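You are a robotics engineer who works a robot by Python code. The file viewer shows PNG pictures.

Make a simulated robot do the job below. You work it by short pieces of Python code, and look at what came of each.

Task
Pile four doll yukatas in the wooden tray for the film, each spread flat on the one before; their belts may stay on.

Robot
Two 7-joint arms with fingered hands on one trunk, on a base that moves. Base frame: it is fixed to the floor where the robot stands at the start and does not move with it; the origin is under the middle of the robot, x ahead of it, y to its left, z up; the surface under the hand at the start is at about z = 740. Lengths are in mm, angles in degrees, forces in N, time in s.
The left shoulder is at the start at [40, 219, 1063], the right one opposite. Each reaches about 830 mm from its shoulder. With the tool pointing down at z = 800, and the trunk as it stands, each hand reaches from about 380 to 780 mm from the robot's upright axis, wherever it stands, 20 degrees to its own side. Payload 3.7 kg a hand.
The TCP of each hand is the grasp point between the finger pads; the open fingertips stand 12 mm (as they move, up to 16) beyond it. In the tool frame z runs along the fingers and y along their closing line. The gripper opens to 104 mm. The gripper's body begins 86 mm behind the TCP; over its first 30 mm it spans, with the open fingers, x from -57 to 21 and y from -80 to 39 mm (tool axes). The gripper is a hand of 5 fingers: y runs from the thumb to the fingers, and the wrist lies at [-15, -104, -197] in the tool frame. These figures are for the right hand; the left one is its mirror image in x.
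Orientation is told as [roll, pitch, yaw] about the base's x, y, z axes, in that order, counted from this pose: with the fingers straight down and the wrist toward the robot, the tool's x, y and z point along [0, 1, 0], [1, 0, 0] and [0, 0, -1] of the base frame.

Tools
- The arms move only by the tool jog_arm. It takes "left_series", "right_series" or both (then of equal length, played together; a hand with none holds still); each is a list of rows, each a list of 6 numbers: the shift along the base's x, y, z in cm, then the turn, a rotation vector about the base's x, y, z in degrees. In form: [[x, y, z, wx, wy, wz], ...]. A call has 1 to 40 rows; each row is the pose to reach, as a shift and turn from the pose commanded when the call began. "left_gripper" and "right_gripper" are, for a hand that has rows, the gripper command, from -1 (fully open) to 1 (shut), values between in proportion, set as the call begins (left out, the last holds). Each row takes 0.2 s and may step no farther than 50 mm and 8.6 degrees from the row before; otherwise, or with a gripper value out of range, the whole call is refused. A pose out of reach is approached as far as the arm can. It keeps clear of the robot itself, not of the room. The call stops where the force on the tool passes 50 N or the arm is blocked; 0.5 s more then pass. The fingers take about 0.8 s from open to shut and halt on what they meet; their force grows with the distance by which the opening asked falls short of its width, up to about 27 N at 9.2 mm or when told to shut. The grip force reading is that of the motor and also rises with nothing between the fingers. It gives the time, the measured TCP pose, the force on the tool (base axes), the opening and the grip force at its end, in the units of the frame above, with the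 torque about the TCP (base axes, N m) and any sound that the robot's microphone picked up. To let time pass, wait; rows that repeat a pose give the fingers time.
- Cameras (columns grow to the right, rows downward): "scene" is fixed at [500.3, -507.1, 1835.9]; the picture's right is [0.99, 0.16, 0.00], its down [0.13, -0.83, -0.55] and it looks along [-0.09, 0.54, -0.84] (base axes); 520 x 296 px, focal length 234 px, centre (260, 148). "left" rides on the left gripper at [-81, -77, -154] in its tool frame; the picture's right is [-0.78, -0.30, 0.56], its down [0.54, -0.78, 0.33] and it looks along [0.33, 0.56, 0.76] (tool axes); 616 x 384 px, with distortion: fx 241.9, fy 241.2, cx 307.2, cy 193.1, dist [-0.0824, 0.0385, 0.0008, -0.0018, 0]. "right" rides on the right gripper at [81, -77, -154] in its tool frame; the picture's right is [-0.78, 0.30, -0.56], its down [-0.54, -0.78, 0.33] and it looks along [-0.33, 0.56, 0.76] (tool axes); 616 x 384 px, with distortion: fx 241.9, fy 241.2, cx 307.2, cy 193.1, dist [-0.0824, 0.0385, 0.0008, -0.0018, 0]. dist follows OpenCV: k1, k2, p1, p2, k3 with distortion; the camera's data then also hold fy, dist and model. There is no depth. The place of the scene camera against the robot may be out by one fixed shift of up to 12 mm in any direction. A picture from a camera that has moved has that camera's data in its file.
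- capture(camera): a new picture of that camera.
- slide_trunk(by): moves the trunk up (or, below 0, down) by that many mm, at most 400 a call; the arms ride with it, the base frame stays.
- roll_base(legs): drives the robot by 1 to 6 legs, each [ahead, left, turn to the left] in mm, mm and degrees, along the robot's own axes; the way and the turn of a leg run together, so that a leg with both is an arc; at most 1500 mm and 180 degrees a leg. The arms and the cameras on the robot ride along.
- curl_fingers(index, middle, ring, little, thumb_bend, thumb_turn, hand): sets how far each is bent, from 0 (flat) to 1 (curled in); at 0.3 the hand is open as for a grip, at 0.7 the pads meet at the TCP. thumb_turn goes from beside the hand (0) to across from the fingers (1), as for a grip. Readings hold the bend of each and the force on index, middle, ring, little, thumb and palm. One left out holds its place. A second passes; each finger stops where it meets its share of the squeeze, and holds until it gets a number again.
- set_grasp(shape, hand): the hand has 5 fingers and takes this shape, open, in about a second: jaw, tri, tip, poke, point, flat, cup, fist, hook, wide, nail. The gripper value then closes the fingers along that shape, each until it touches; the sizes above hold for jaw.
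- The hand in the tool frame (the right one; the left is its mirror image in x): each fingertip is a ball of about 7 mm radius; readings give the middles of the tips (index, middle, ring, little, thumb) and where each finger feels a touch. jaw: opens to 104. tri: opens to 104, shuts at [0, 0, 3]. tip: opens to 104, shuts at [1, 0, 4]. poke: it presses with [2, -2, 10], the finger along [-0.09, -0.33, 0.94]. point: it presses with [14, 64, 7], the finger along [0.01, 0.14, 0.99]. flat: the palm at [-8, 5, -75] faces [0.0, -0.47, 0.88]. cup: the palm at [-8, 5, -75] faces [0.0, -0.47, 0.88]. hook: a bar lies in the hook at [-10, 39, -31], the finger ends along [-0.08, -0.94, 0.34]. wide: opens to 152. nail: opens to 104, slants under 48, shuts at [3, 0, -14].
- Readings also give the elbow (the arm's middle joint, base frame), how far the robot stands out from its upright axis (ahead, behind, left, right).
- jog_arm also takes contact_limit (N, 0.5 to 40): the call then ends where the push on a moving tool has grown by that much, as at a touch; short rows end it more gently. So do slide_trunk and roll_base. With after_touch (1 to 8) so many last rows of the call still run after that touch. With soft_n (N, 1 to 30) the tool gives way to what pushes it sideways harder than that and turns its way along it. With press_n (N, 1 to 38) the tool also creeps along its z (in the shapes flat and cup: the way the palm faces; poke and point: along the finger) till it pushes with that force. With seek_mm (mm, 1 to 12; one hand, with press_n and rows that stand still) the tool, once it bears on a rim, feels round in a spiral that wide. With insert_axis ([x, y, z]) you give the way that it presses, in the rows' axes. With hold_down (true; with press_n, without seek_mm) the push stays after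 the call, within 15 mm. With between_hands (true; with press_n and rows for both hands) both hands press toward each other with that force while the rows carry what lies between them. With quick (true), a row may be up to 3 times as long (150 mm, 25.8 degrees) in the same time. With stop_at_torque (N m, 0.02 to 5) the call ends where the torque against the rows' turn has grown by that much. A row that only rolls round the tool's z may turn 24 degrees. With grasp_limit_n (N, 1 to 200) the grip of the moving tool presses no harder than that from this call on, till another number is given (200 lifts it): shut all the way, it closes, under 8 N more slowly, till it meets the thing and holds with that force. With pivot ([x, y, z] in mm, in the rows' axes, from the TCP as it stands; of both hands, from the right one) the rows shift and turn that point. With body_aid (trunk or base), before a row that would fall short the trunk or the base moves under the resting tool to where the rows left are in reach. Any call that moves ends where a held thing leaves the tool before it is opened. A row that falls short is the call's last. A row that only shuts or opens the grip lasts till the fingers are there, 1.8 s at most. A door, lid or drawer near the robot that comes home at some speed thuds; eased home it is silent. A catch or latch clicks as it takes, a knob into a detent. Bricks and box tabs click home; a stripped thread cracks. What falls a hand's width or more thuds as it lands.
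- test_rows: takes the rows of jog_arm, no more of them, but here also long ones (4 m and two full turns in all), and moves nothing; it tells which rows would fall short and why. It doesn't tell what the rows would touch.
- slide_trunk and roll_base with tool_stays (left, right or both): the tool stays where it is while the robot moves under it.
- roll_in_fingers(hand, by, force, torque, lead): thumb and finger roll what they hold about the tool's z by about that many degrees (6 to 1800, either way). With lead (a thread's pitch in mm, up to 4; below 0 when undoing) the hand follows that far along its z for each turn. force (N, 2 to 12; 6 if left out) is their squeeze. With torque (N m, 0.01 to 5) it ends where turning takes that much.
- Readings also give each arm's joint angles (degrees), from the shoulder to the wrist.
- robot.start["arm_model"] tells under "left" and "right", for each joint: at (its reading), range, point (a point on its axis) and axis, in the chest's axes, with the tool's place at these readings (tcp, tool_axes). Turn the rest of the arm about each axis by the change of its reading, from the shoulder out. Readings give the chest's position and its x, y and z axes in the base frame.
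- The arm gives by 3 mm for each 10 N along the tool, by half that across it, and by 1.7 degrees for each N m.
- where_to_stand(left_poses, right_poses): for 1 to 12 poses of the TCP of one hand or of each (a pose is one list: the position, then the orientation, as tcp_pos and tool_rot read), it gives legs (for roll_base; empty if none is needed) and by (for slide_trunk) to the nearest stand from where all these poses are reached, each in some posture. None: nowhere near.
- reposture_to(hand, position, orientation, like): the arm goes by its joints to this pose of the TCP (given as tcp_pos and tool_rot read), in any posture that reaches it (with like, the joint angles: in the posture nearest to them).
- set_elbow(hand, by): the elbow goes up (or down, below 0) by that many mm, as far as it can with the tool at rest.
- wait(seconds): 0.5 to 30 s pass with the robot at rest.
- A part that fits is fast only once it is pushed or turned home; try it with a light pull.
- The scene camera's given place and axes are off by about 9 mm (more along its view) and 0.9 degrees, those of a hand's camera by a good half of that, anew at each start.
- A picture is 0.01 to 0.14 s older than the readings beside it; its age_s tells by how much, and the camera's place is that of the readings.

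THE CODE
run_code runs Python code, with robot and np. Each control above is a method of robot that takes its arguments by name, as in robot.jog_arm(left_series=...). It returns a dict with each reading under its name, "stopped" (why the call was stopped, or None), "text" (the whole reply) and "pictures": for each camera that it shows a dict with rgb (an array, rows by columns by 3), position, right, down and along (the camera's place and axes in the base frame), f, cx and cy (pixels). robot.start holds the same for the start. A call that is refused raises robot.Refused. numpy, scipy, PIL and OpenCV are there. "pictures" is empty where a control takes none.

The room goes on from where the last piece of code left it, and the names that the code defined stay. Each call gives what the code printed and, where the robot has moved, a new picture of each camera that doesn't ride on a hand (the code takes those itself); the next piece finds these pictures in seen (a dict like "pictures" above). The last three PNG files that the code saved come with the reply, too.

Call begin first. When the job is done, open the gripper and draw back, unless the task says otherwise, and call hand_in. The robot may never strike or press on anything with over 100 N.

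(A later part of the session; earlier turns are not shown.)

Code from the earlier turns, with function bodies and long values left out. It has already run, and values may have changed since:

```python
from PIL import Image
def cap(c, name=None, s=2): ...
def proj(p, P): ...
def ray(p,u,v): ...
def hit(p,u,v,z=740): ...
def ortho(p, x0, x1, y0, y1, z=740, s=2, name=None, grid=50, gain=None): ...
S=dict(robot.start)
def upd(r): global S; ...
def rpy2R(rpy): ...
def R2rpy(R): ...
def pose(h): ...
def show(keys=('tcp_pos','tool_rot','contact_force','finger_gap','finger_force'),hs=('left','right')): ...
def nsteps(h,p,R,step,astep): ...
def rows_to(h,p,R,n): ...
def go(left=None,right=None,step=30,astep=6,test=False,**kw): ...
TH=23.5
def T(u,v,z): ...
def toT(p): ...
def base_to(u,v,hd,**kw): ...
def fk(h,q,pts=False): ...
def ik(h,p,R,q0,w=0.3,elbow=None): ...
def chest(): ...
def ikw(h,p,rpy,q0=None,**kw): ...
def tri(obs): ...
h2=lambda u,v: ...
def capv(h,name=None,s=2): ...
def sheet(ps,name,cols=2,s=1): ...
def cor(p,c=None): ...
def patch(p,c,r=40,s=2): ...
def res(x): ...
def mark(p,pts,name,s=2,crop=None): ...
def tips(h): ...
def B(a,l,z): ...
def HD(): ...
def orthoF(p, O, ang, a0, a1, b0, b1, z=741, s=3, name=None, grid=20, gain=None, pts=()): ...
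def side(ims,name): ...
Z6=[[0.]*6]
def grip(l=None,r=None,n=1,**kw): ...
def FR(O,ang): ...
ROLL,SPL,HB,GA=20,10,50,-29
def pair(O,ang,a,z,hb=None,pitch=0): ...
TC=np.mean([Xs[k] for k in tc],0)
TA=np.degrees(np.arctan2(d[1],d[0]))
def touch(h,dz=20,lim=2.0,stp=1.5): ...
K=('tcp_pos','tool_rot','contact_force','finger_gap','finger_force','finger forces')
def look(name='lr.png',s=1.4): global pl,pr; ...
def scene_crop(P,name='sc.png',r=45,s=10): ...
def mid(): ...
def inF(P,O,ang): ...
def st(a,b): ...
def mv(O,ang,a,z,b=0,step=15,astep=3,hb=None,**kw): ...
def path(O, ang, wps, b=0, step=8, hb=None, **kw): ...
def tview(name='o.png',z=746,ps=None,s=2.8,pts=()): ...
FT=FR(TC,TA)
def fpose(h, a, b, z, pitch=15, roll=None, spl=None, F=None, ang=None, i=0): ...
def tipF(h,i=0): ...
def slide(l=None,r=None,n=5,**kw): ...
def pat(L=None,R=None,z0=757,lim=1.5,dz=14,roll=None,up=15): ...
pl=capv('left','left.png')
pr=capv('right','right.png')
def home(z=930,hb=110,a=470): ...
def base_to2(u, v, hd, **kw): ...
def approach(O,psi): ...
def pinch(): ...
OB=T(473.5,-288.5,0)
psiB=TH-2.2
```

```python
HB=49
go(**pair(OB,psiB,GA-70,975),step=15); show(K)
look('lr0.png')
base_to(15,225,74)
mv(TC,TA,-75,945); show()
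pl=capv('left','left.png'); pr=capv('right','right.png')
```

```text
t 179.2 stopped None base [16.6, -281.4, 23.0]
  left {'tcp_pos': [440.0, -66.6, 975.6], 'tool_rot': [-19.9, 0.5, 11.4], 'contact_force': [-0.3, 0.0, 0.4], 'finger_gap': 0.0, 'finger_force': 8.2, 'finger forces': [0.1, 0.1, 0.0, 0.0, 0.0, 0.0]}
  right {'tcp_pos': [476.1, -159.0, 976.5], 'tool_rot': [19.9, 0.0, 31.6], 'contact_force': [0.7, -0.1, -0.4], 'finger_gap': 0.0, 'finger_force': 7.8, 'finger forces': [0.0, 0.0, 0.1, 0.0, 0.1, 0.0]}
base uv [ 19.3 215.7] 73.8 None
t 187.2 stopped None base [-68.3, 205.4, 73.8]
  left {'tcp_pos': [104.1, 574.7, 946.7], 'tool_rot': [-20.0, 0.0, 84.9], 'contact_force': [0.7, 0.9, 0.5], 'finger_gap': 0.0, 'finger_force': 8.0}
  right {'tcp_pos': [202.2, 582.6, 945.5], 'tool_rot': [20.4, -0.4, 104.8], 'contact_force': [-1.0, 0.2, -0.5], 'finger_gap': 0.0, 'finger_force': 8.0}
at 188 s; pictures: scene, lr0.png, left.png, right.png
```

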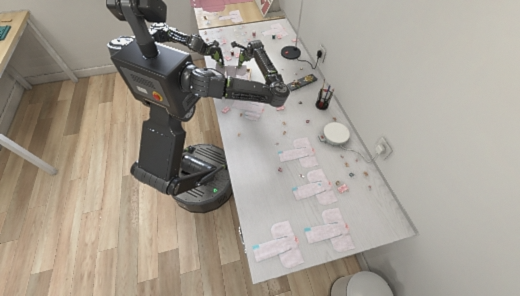

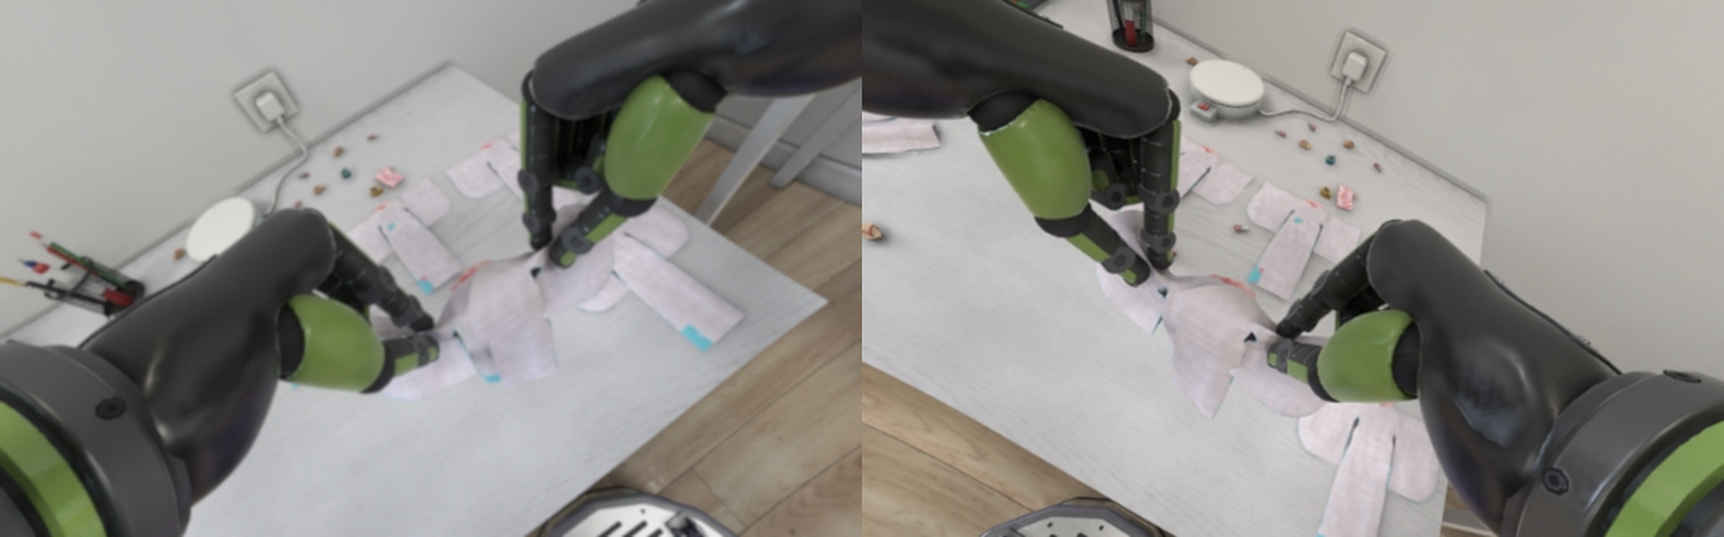

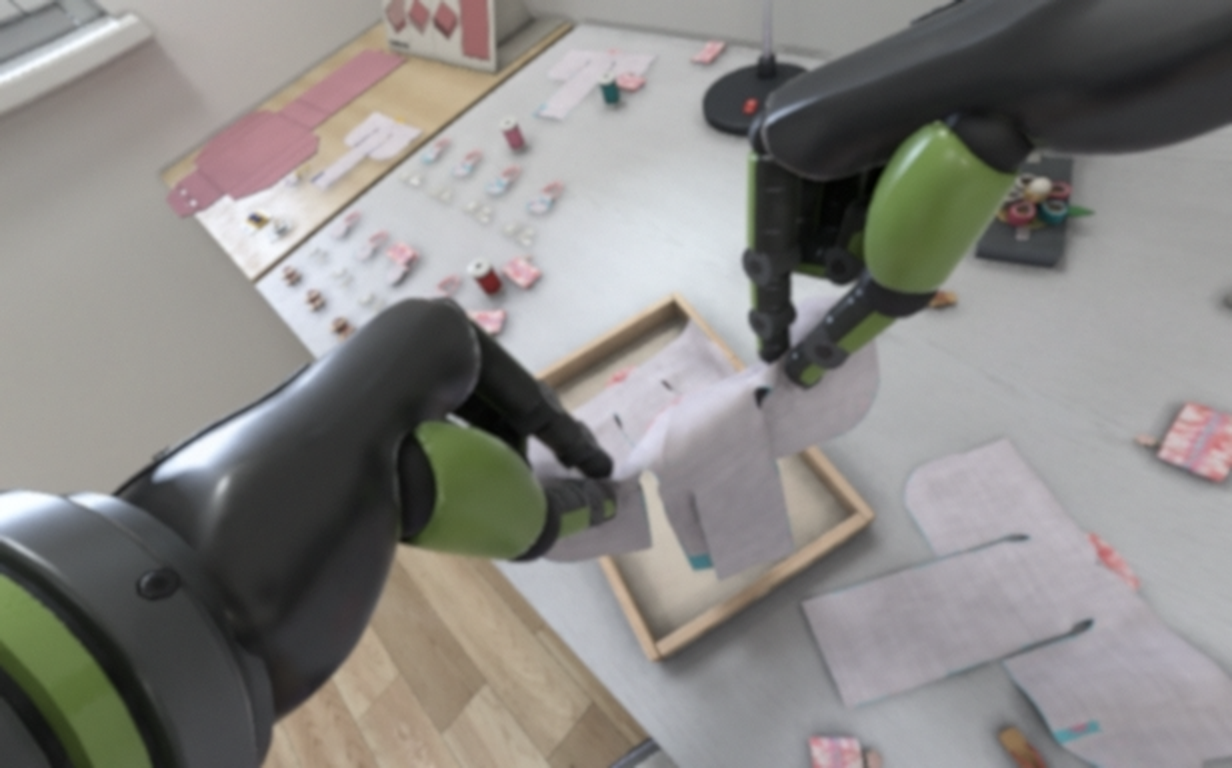

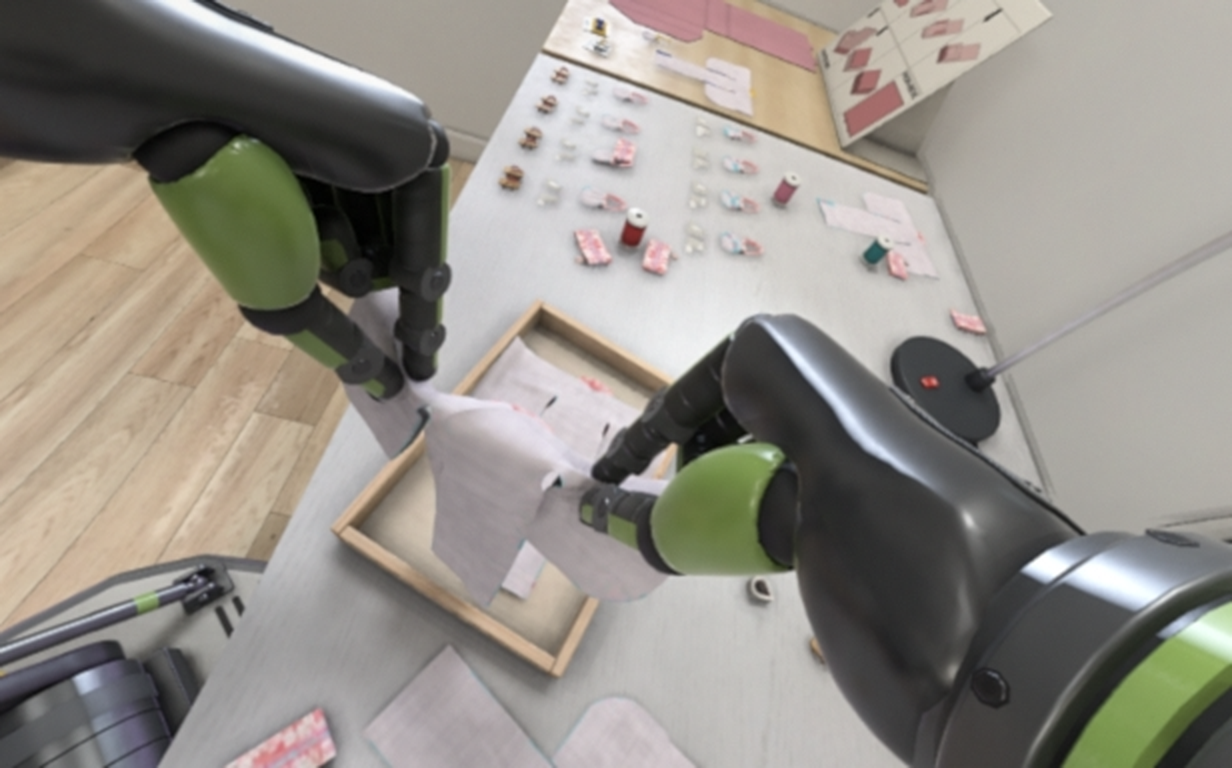

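```python
for nm,a,b in [('hemL',(717,578),(433,548)),('hemR',(793,549),(487,608))]:
    X,e=st(a,b); print(nm,inF(X,TC,TA),e)
upd(robot.wait(seconds=2))
pl=capv('left'); pr=capv('right')
def crop2(name='c.png',s=4):
    a=Image.fromarray(pl['rgb']).crop((250,140,470,340)).resize((220*s,200*s),Image.BICUBIC)
    b=Image.fromarray(pr['rgb']).crop((140,140,360,340)).resize((220*s,200*s),Image.BICUBIC)
    side([a,b],name)
def stc(a,b,s=4):
    X,e=tri([(cor(pl),a[0]/s+250-0.5,a[1]/s+140-0.5),(cor(pr),(b[0]-220*s)/s+140-0.5,b[1]/s+140-0.5)]); return inF(X,TC,TA),e
crop2()
```

```text
hemL [-107.3   26.9  769.3] [2.8, 2.8]
hemR [-120.   -26.1  775.6] [1.8, 1.8]
at 190 s; pictures: scene, c.png
```

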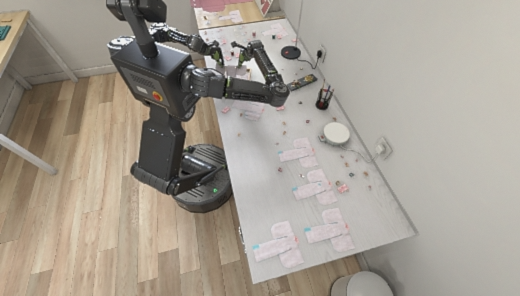

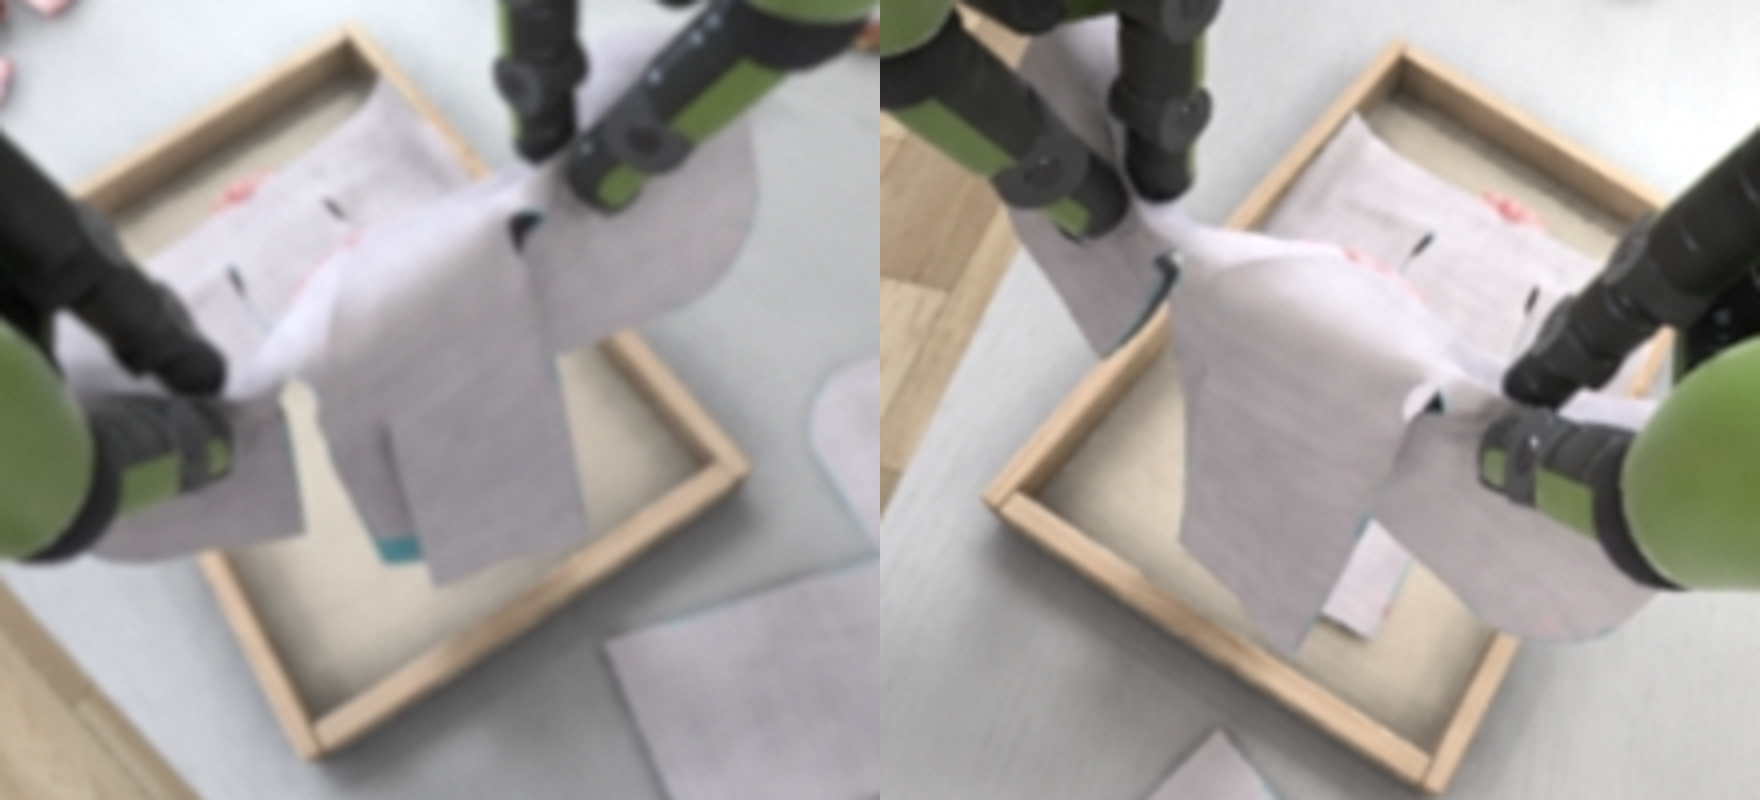

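```python
path(TC,TA,[(-66,940,-7),(-66,920,-7),(-53,898,-6),(-35,873,-4),(-15,850,-2)])
pl=capv('left','left.png'); pr=capv('right','right.png'); tview(z=749)
```

```text
mid [-14.1  -3.4 848.1] 98.1 None [1.7, 0.2, 0.0] [-0.1, 0.2, -0.1]
at 194 s; pictures: scene, left.png, right.png, o.png
```

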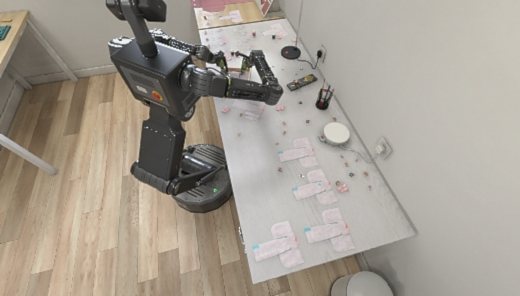

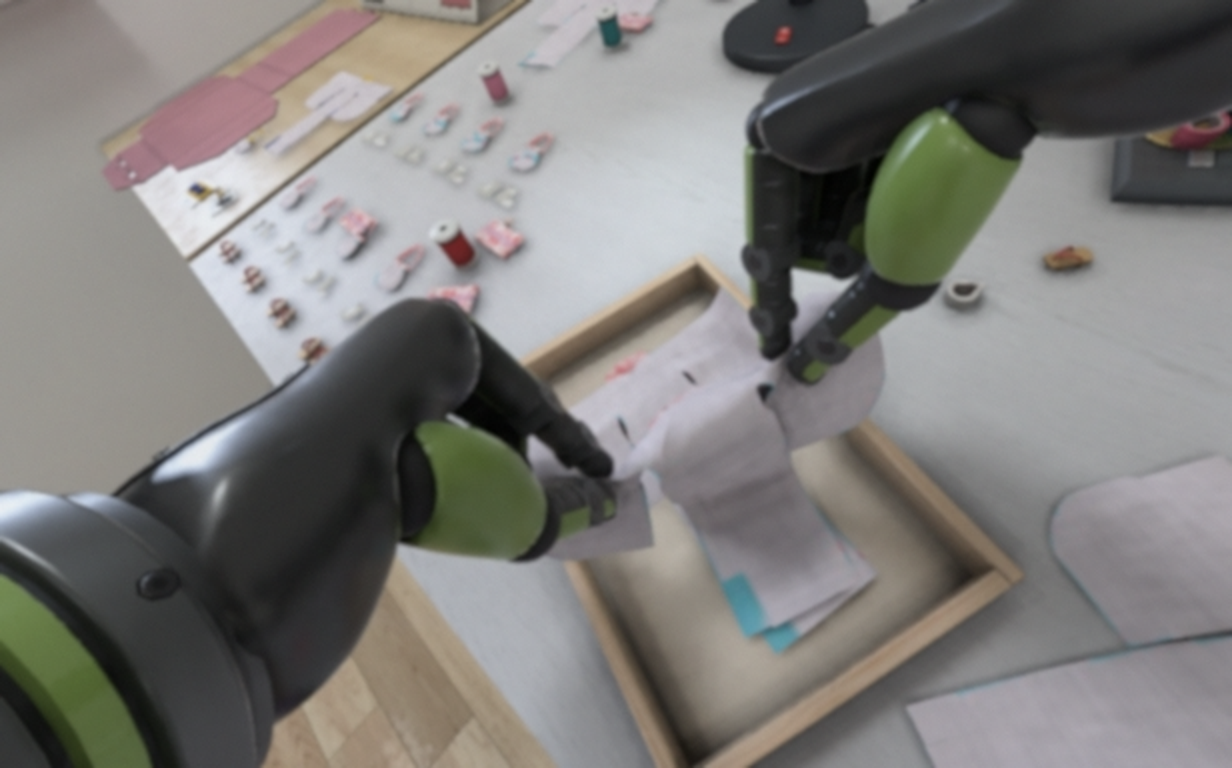

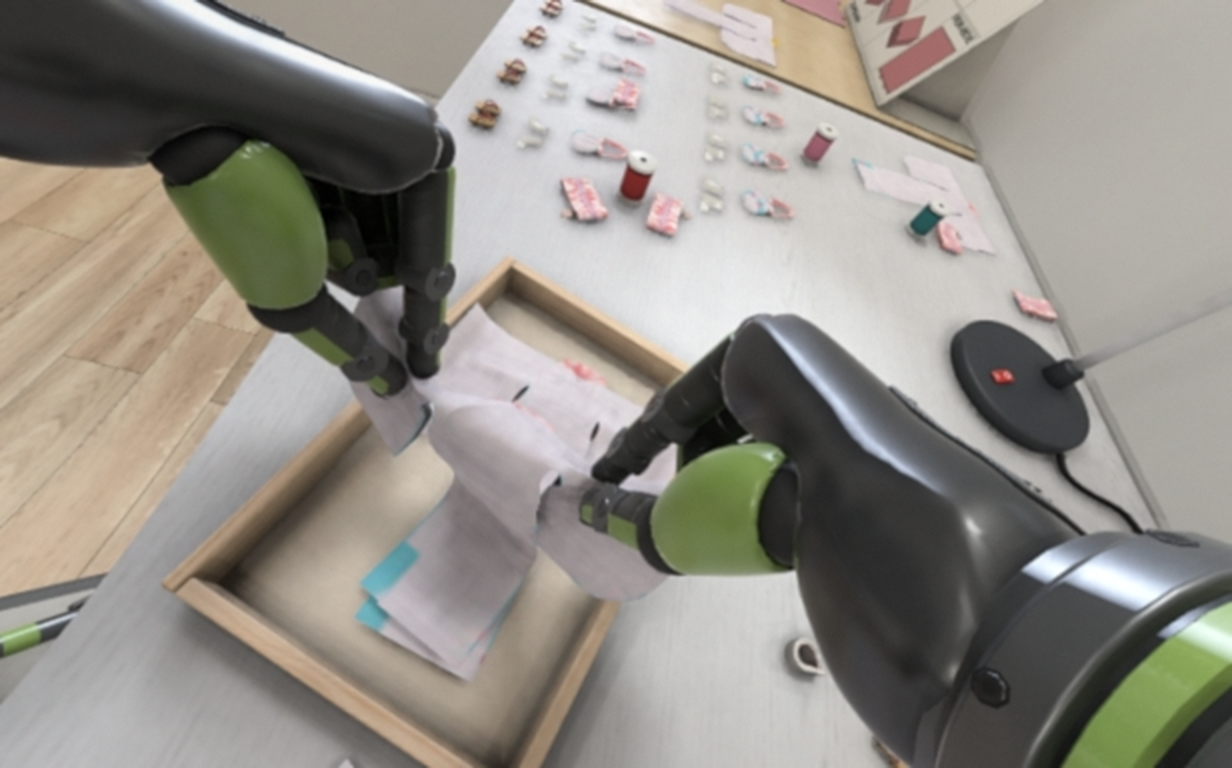

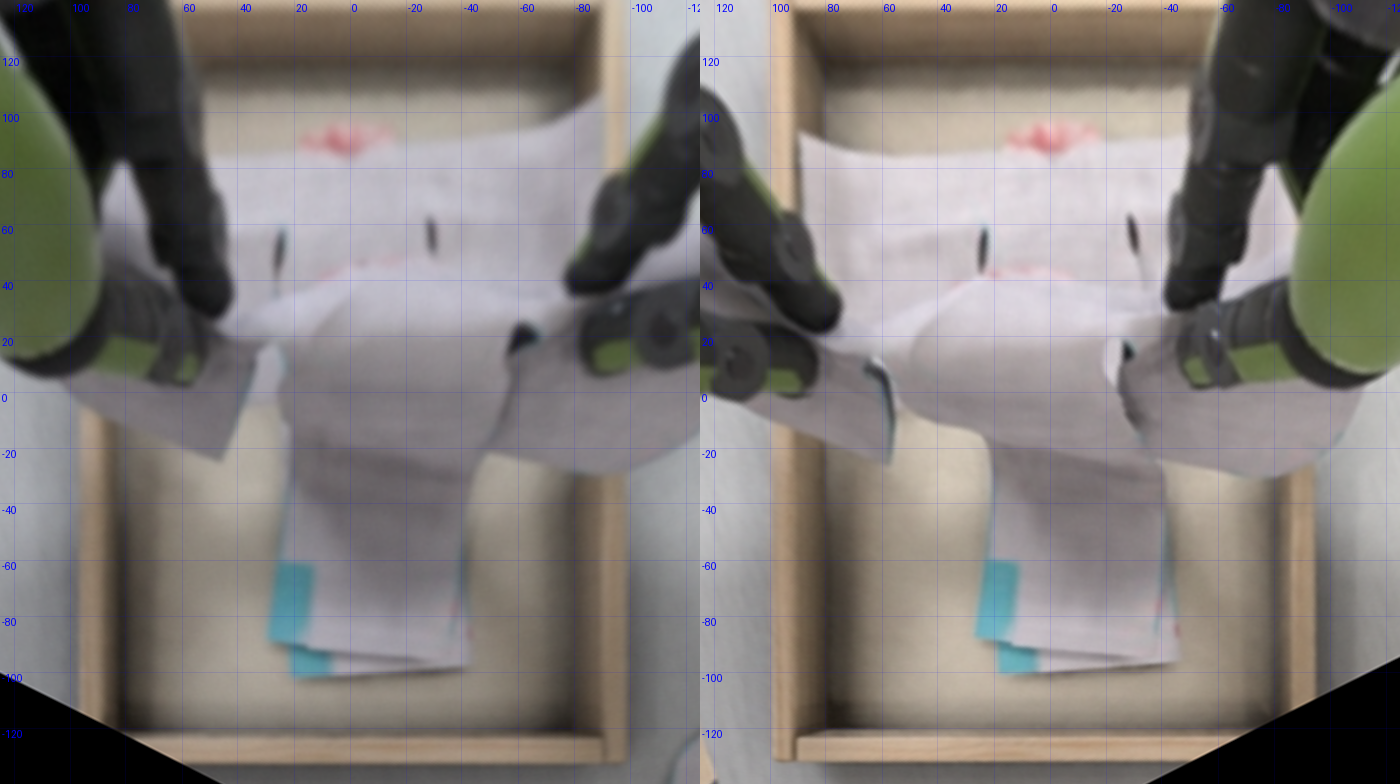

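```python
path(TC,TA,[(5,828,-1),(26,806,0),(42,793,0)],step=6)
pl=capv('left','left.png'); pr=capv('right','right.png'); tview(z=749)
```

```text
mid [ 40.8   0.8 794. ] 100.3 None [0.0, 0.2, 0.1] [0.1, -0.1, 0.3]
at 197 s; pictures: scene, left.png, right.png, o.png
```

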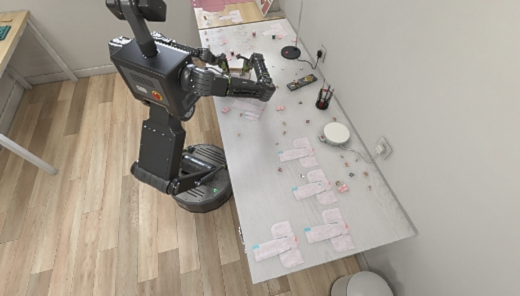

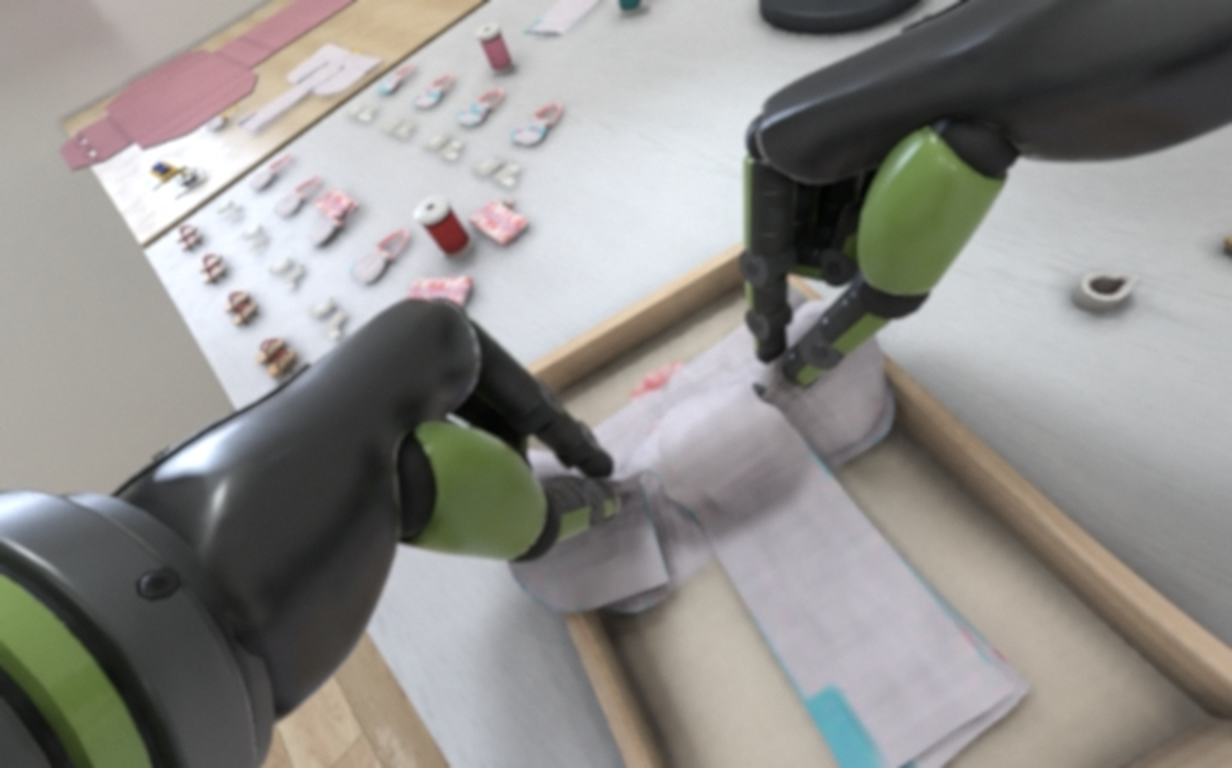

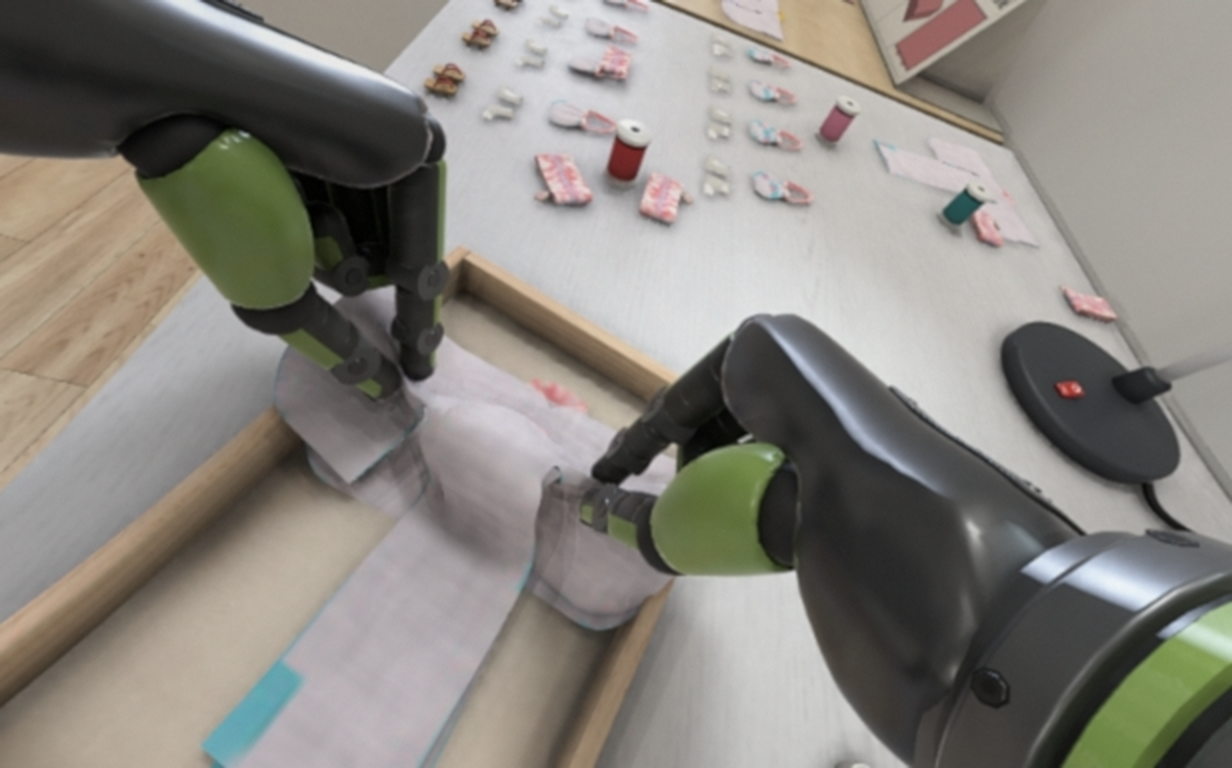

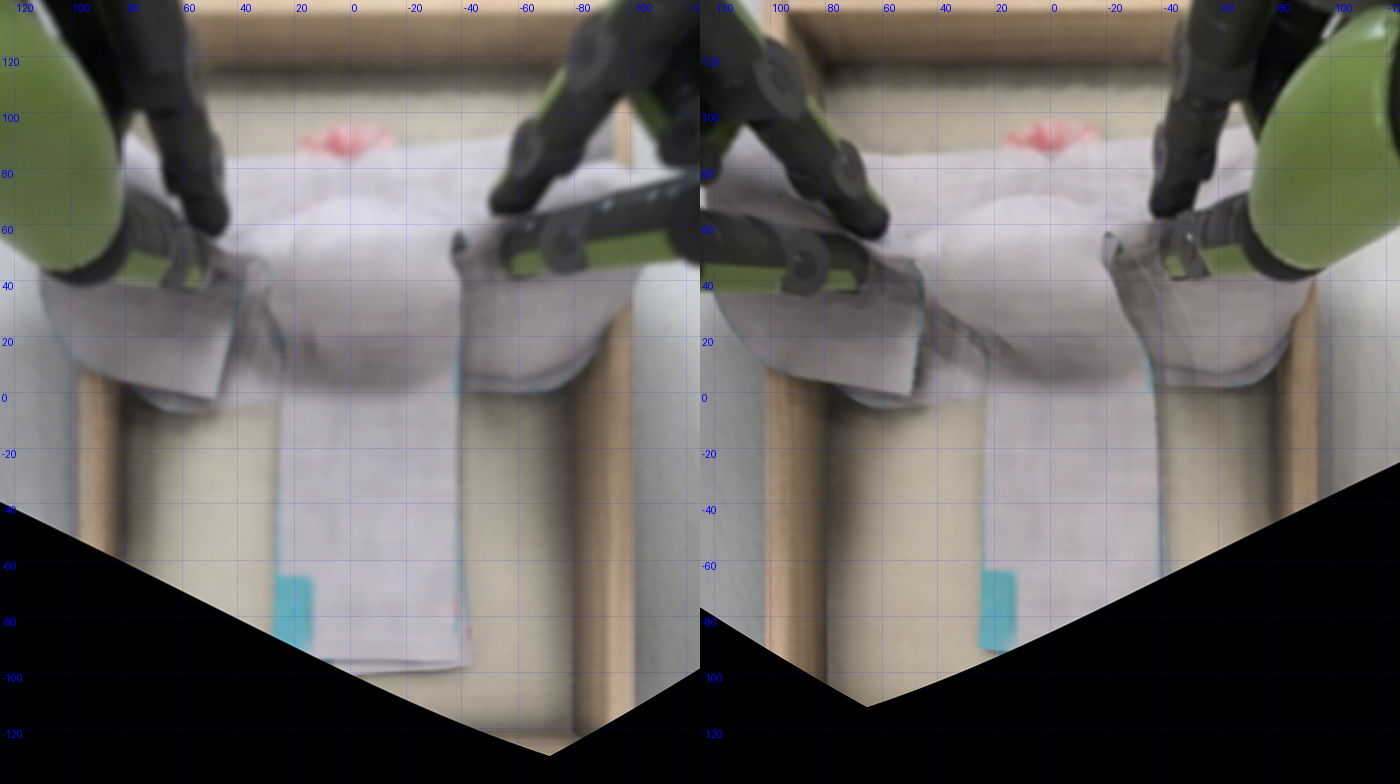

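```python
path(TC,TA,[(56,788,0),(66,782,0)],step=5)
pl=capv('left'); pr=capv('right'); crop2(); tview(z=749)
```

```text
mid [ 66.8  -1.1 781.8] 97.8 None [-0.2, -0.2, 0.1] [0.8, 0.0, -0.3]
at 199 s; pictures: scene, c.png, o.png
```

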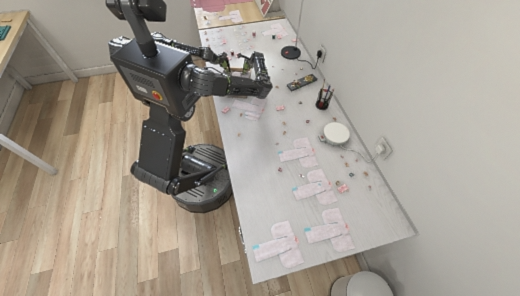

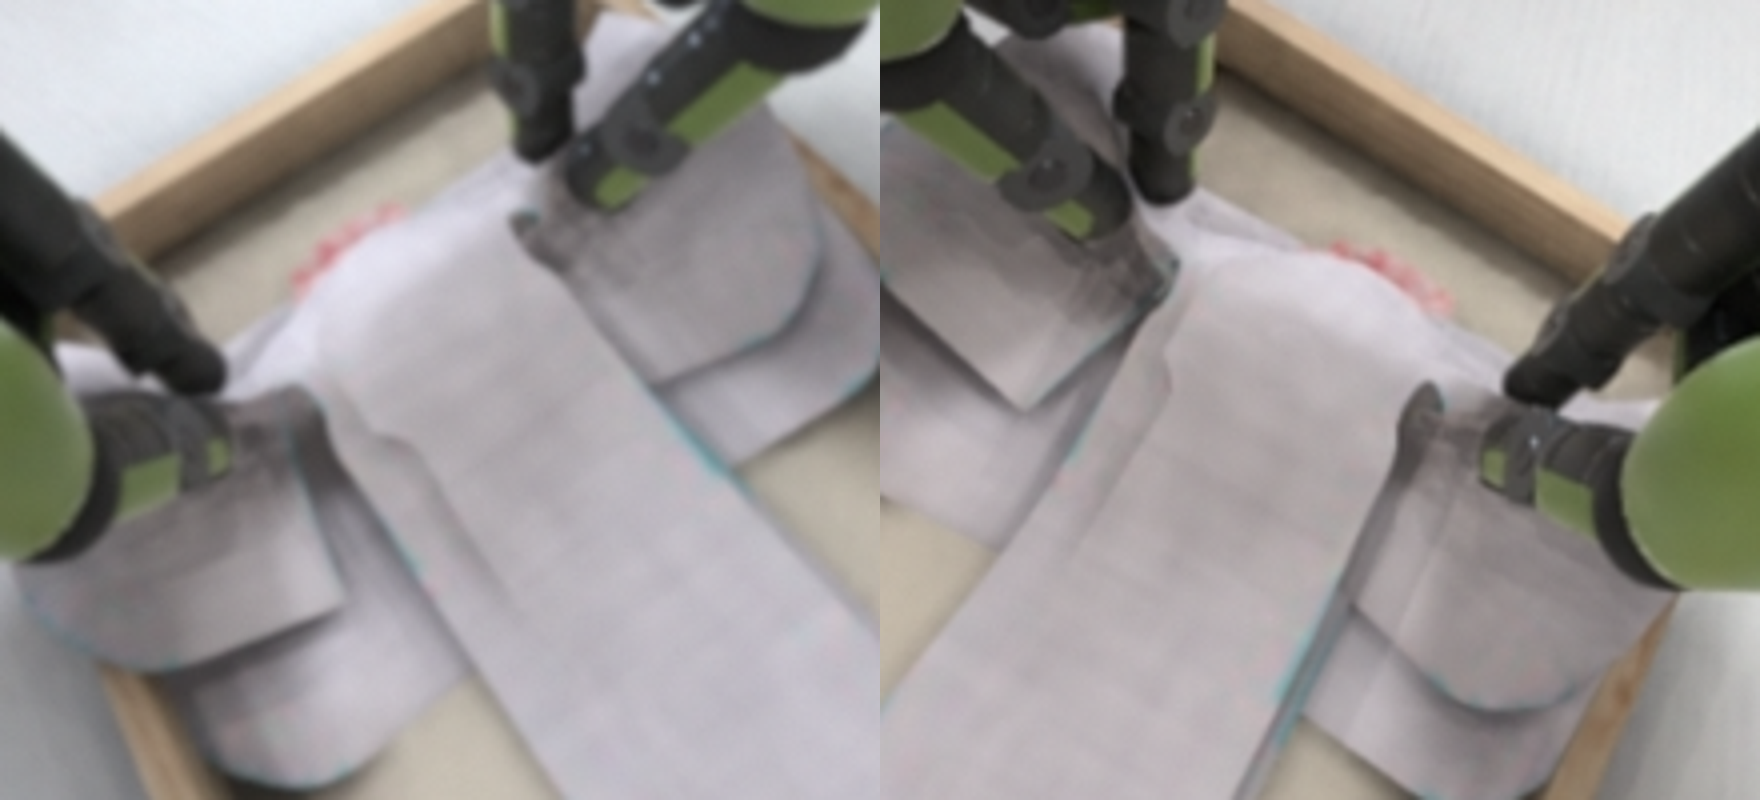

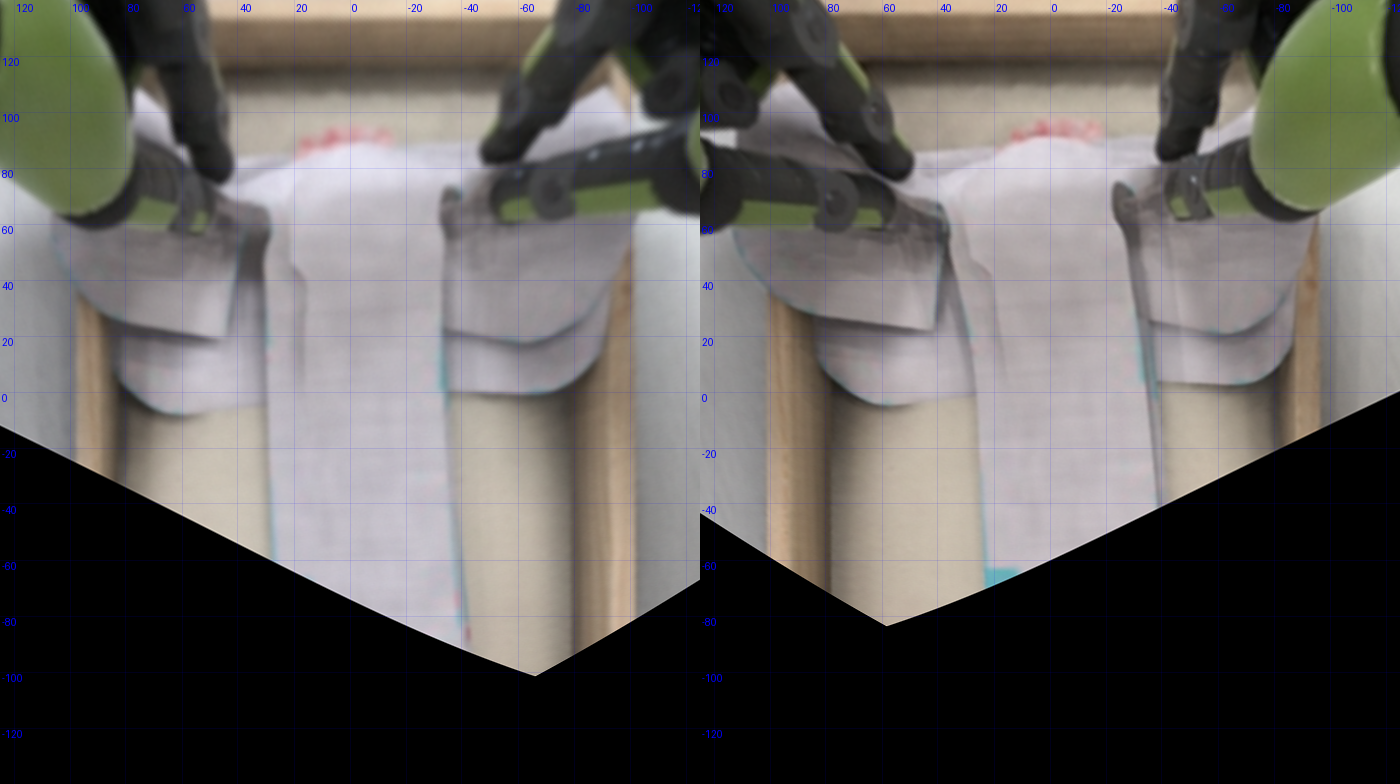

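```python
go(**pair(TC,TA,68,783,pitch=-22),step=5,astep=3); show()
pl=capv('left'); pr=capv('right'); crop2(); tview(z=749)
```

```text
t 201.3 stopped None base [-68.4, 205.4, 73.8]
  left {'tcp_pos': [89.7, 718.8, 781.4], 'tool_rot': [-20.0, -21.7, 84.8], 'contact_force': [0.4, 0.8, 0.2], 'finger_gap': 0.0, 'finger_force': 8.2}
  right {'tcp_pos': [188.5, 727.7, 783.4], 'tool_rot': [19.8, -21.9, 105.4], 'contact_force': [0.8, 0.7, 0.2], 'finger_gap': 0.0, 'finger_force': 8.2}
at 201 s; pictures: scene, c.png, o.png
```

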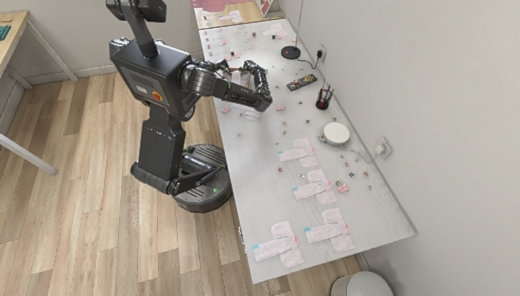

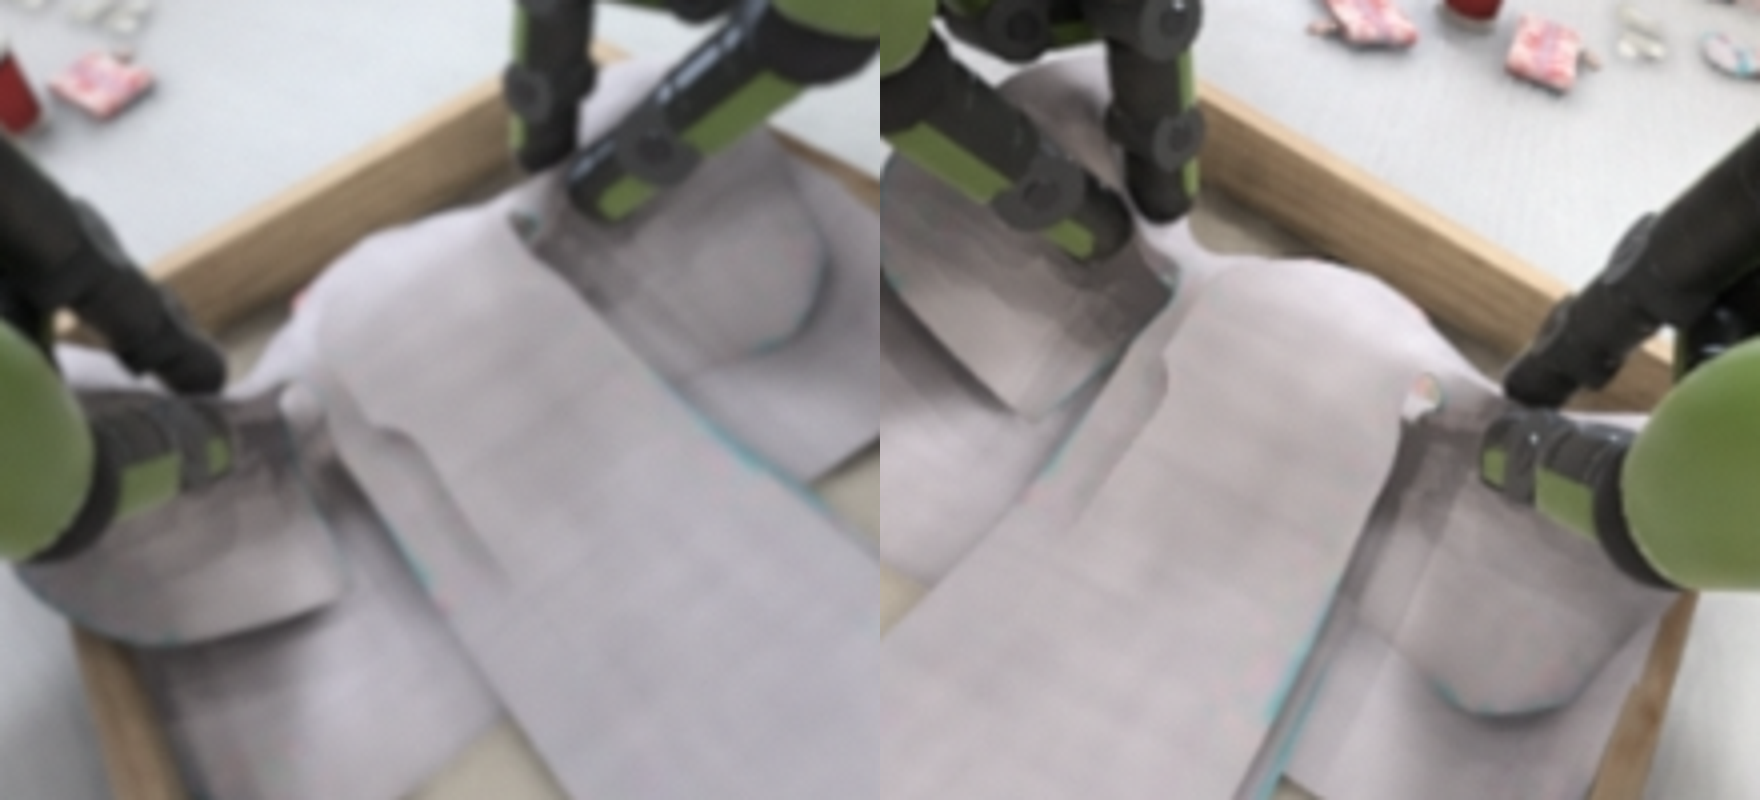

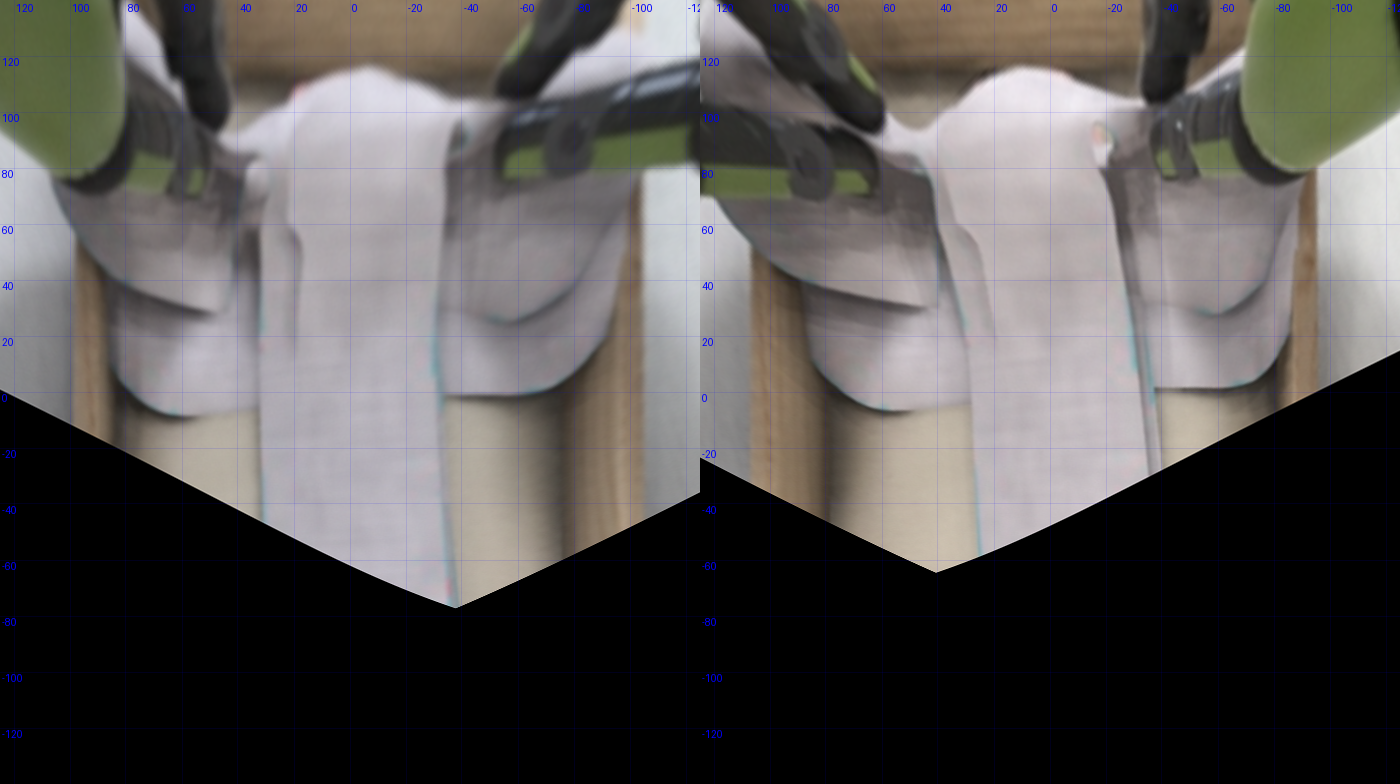

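```python
go(**pair(TC,TA,66,768,pitch=-22),step=4)
look('lr0.png')
go(**pair(FT(0,-1,0),TA,64,766,pitch=0),step=4,astep=3); show()
print(inF(mid()[0],TC,TA))
pl=capv('left'); pr=capv('right'); crop2(); tview(z=749)
```

```text
t 204.7 stopped None base [-68.4, 205.5, 73.8]
  left {'tcp_pos': [92.5, 713.7, 765.6], 'tool_rot': [-20.1, -0.2, 85.0], 'contact_force': [1.0, 0.0, 0.1], 'finger_gap': 0.0, 'finger_force': 7.9}
  right {'tcp_pos': [190.0, 722.9, 766.2], 'tool_rot': [19.7, -0.4, 105.1], 'contact_force': [0.0, 0.3, -0.1], 'finger_gap': 0.0, 'finger_force': 7.8}
[ 63.7  -0.6 765.9]
at 205 s; pictures: scene, lr0.png, c.png, o.png
```

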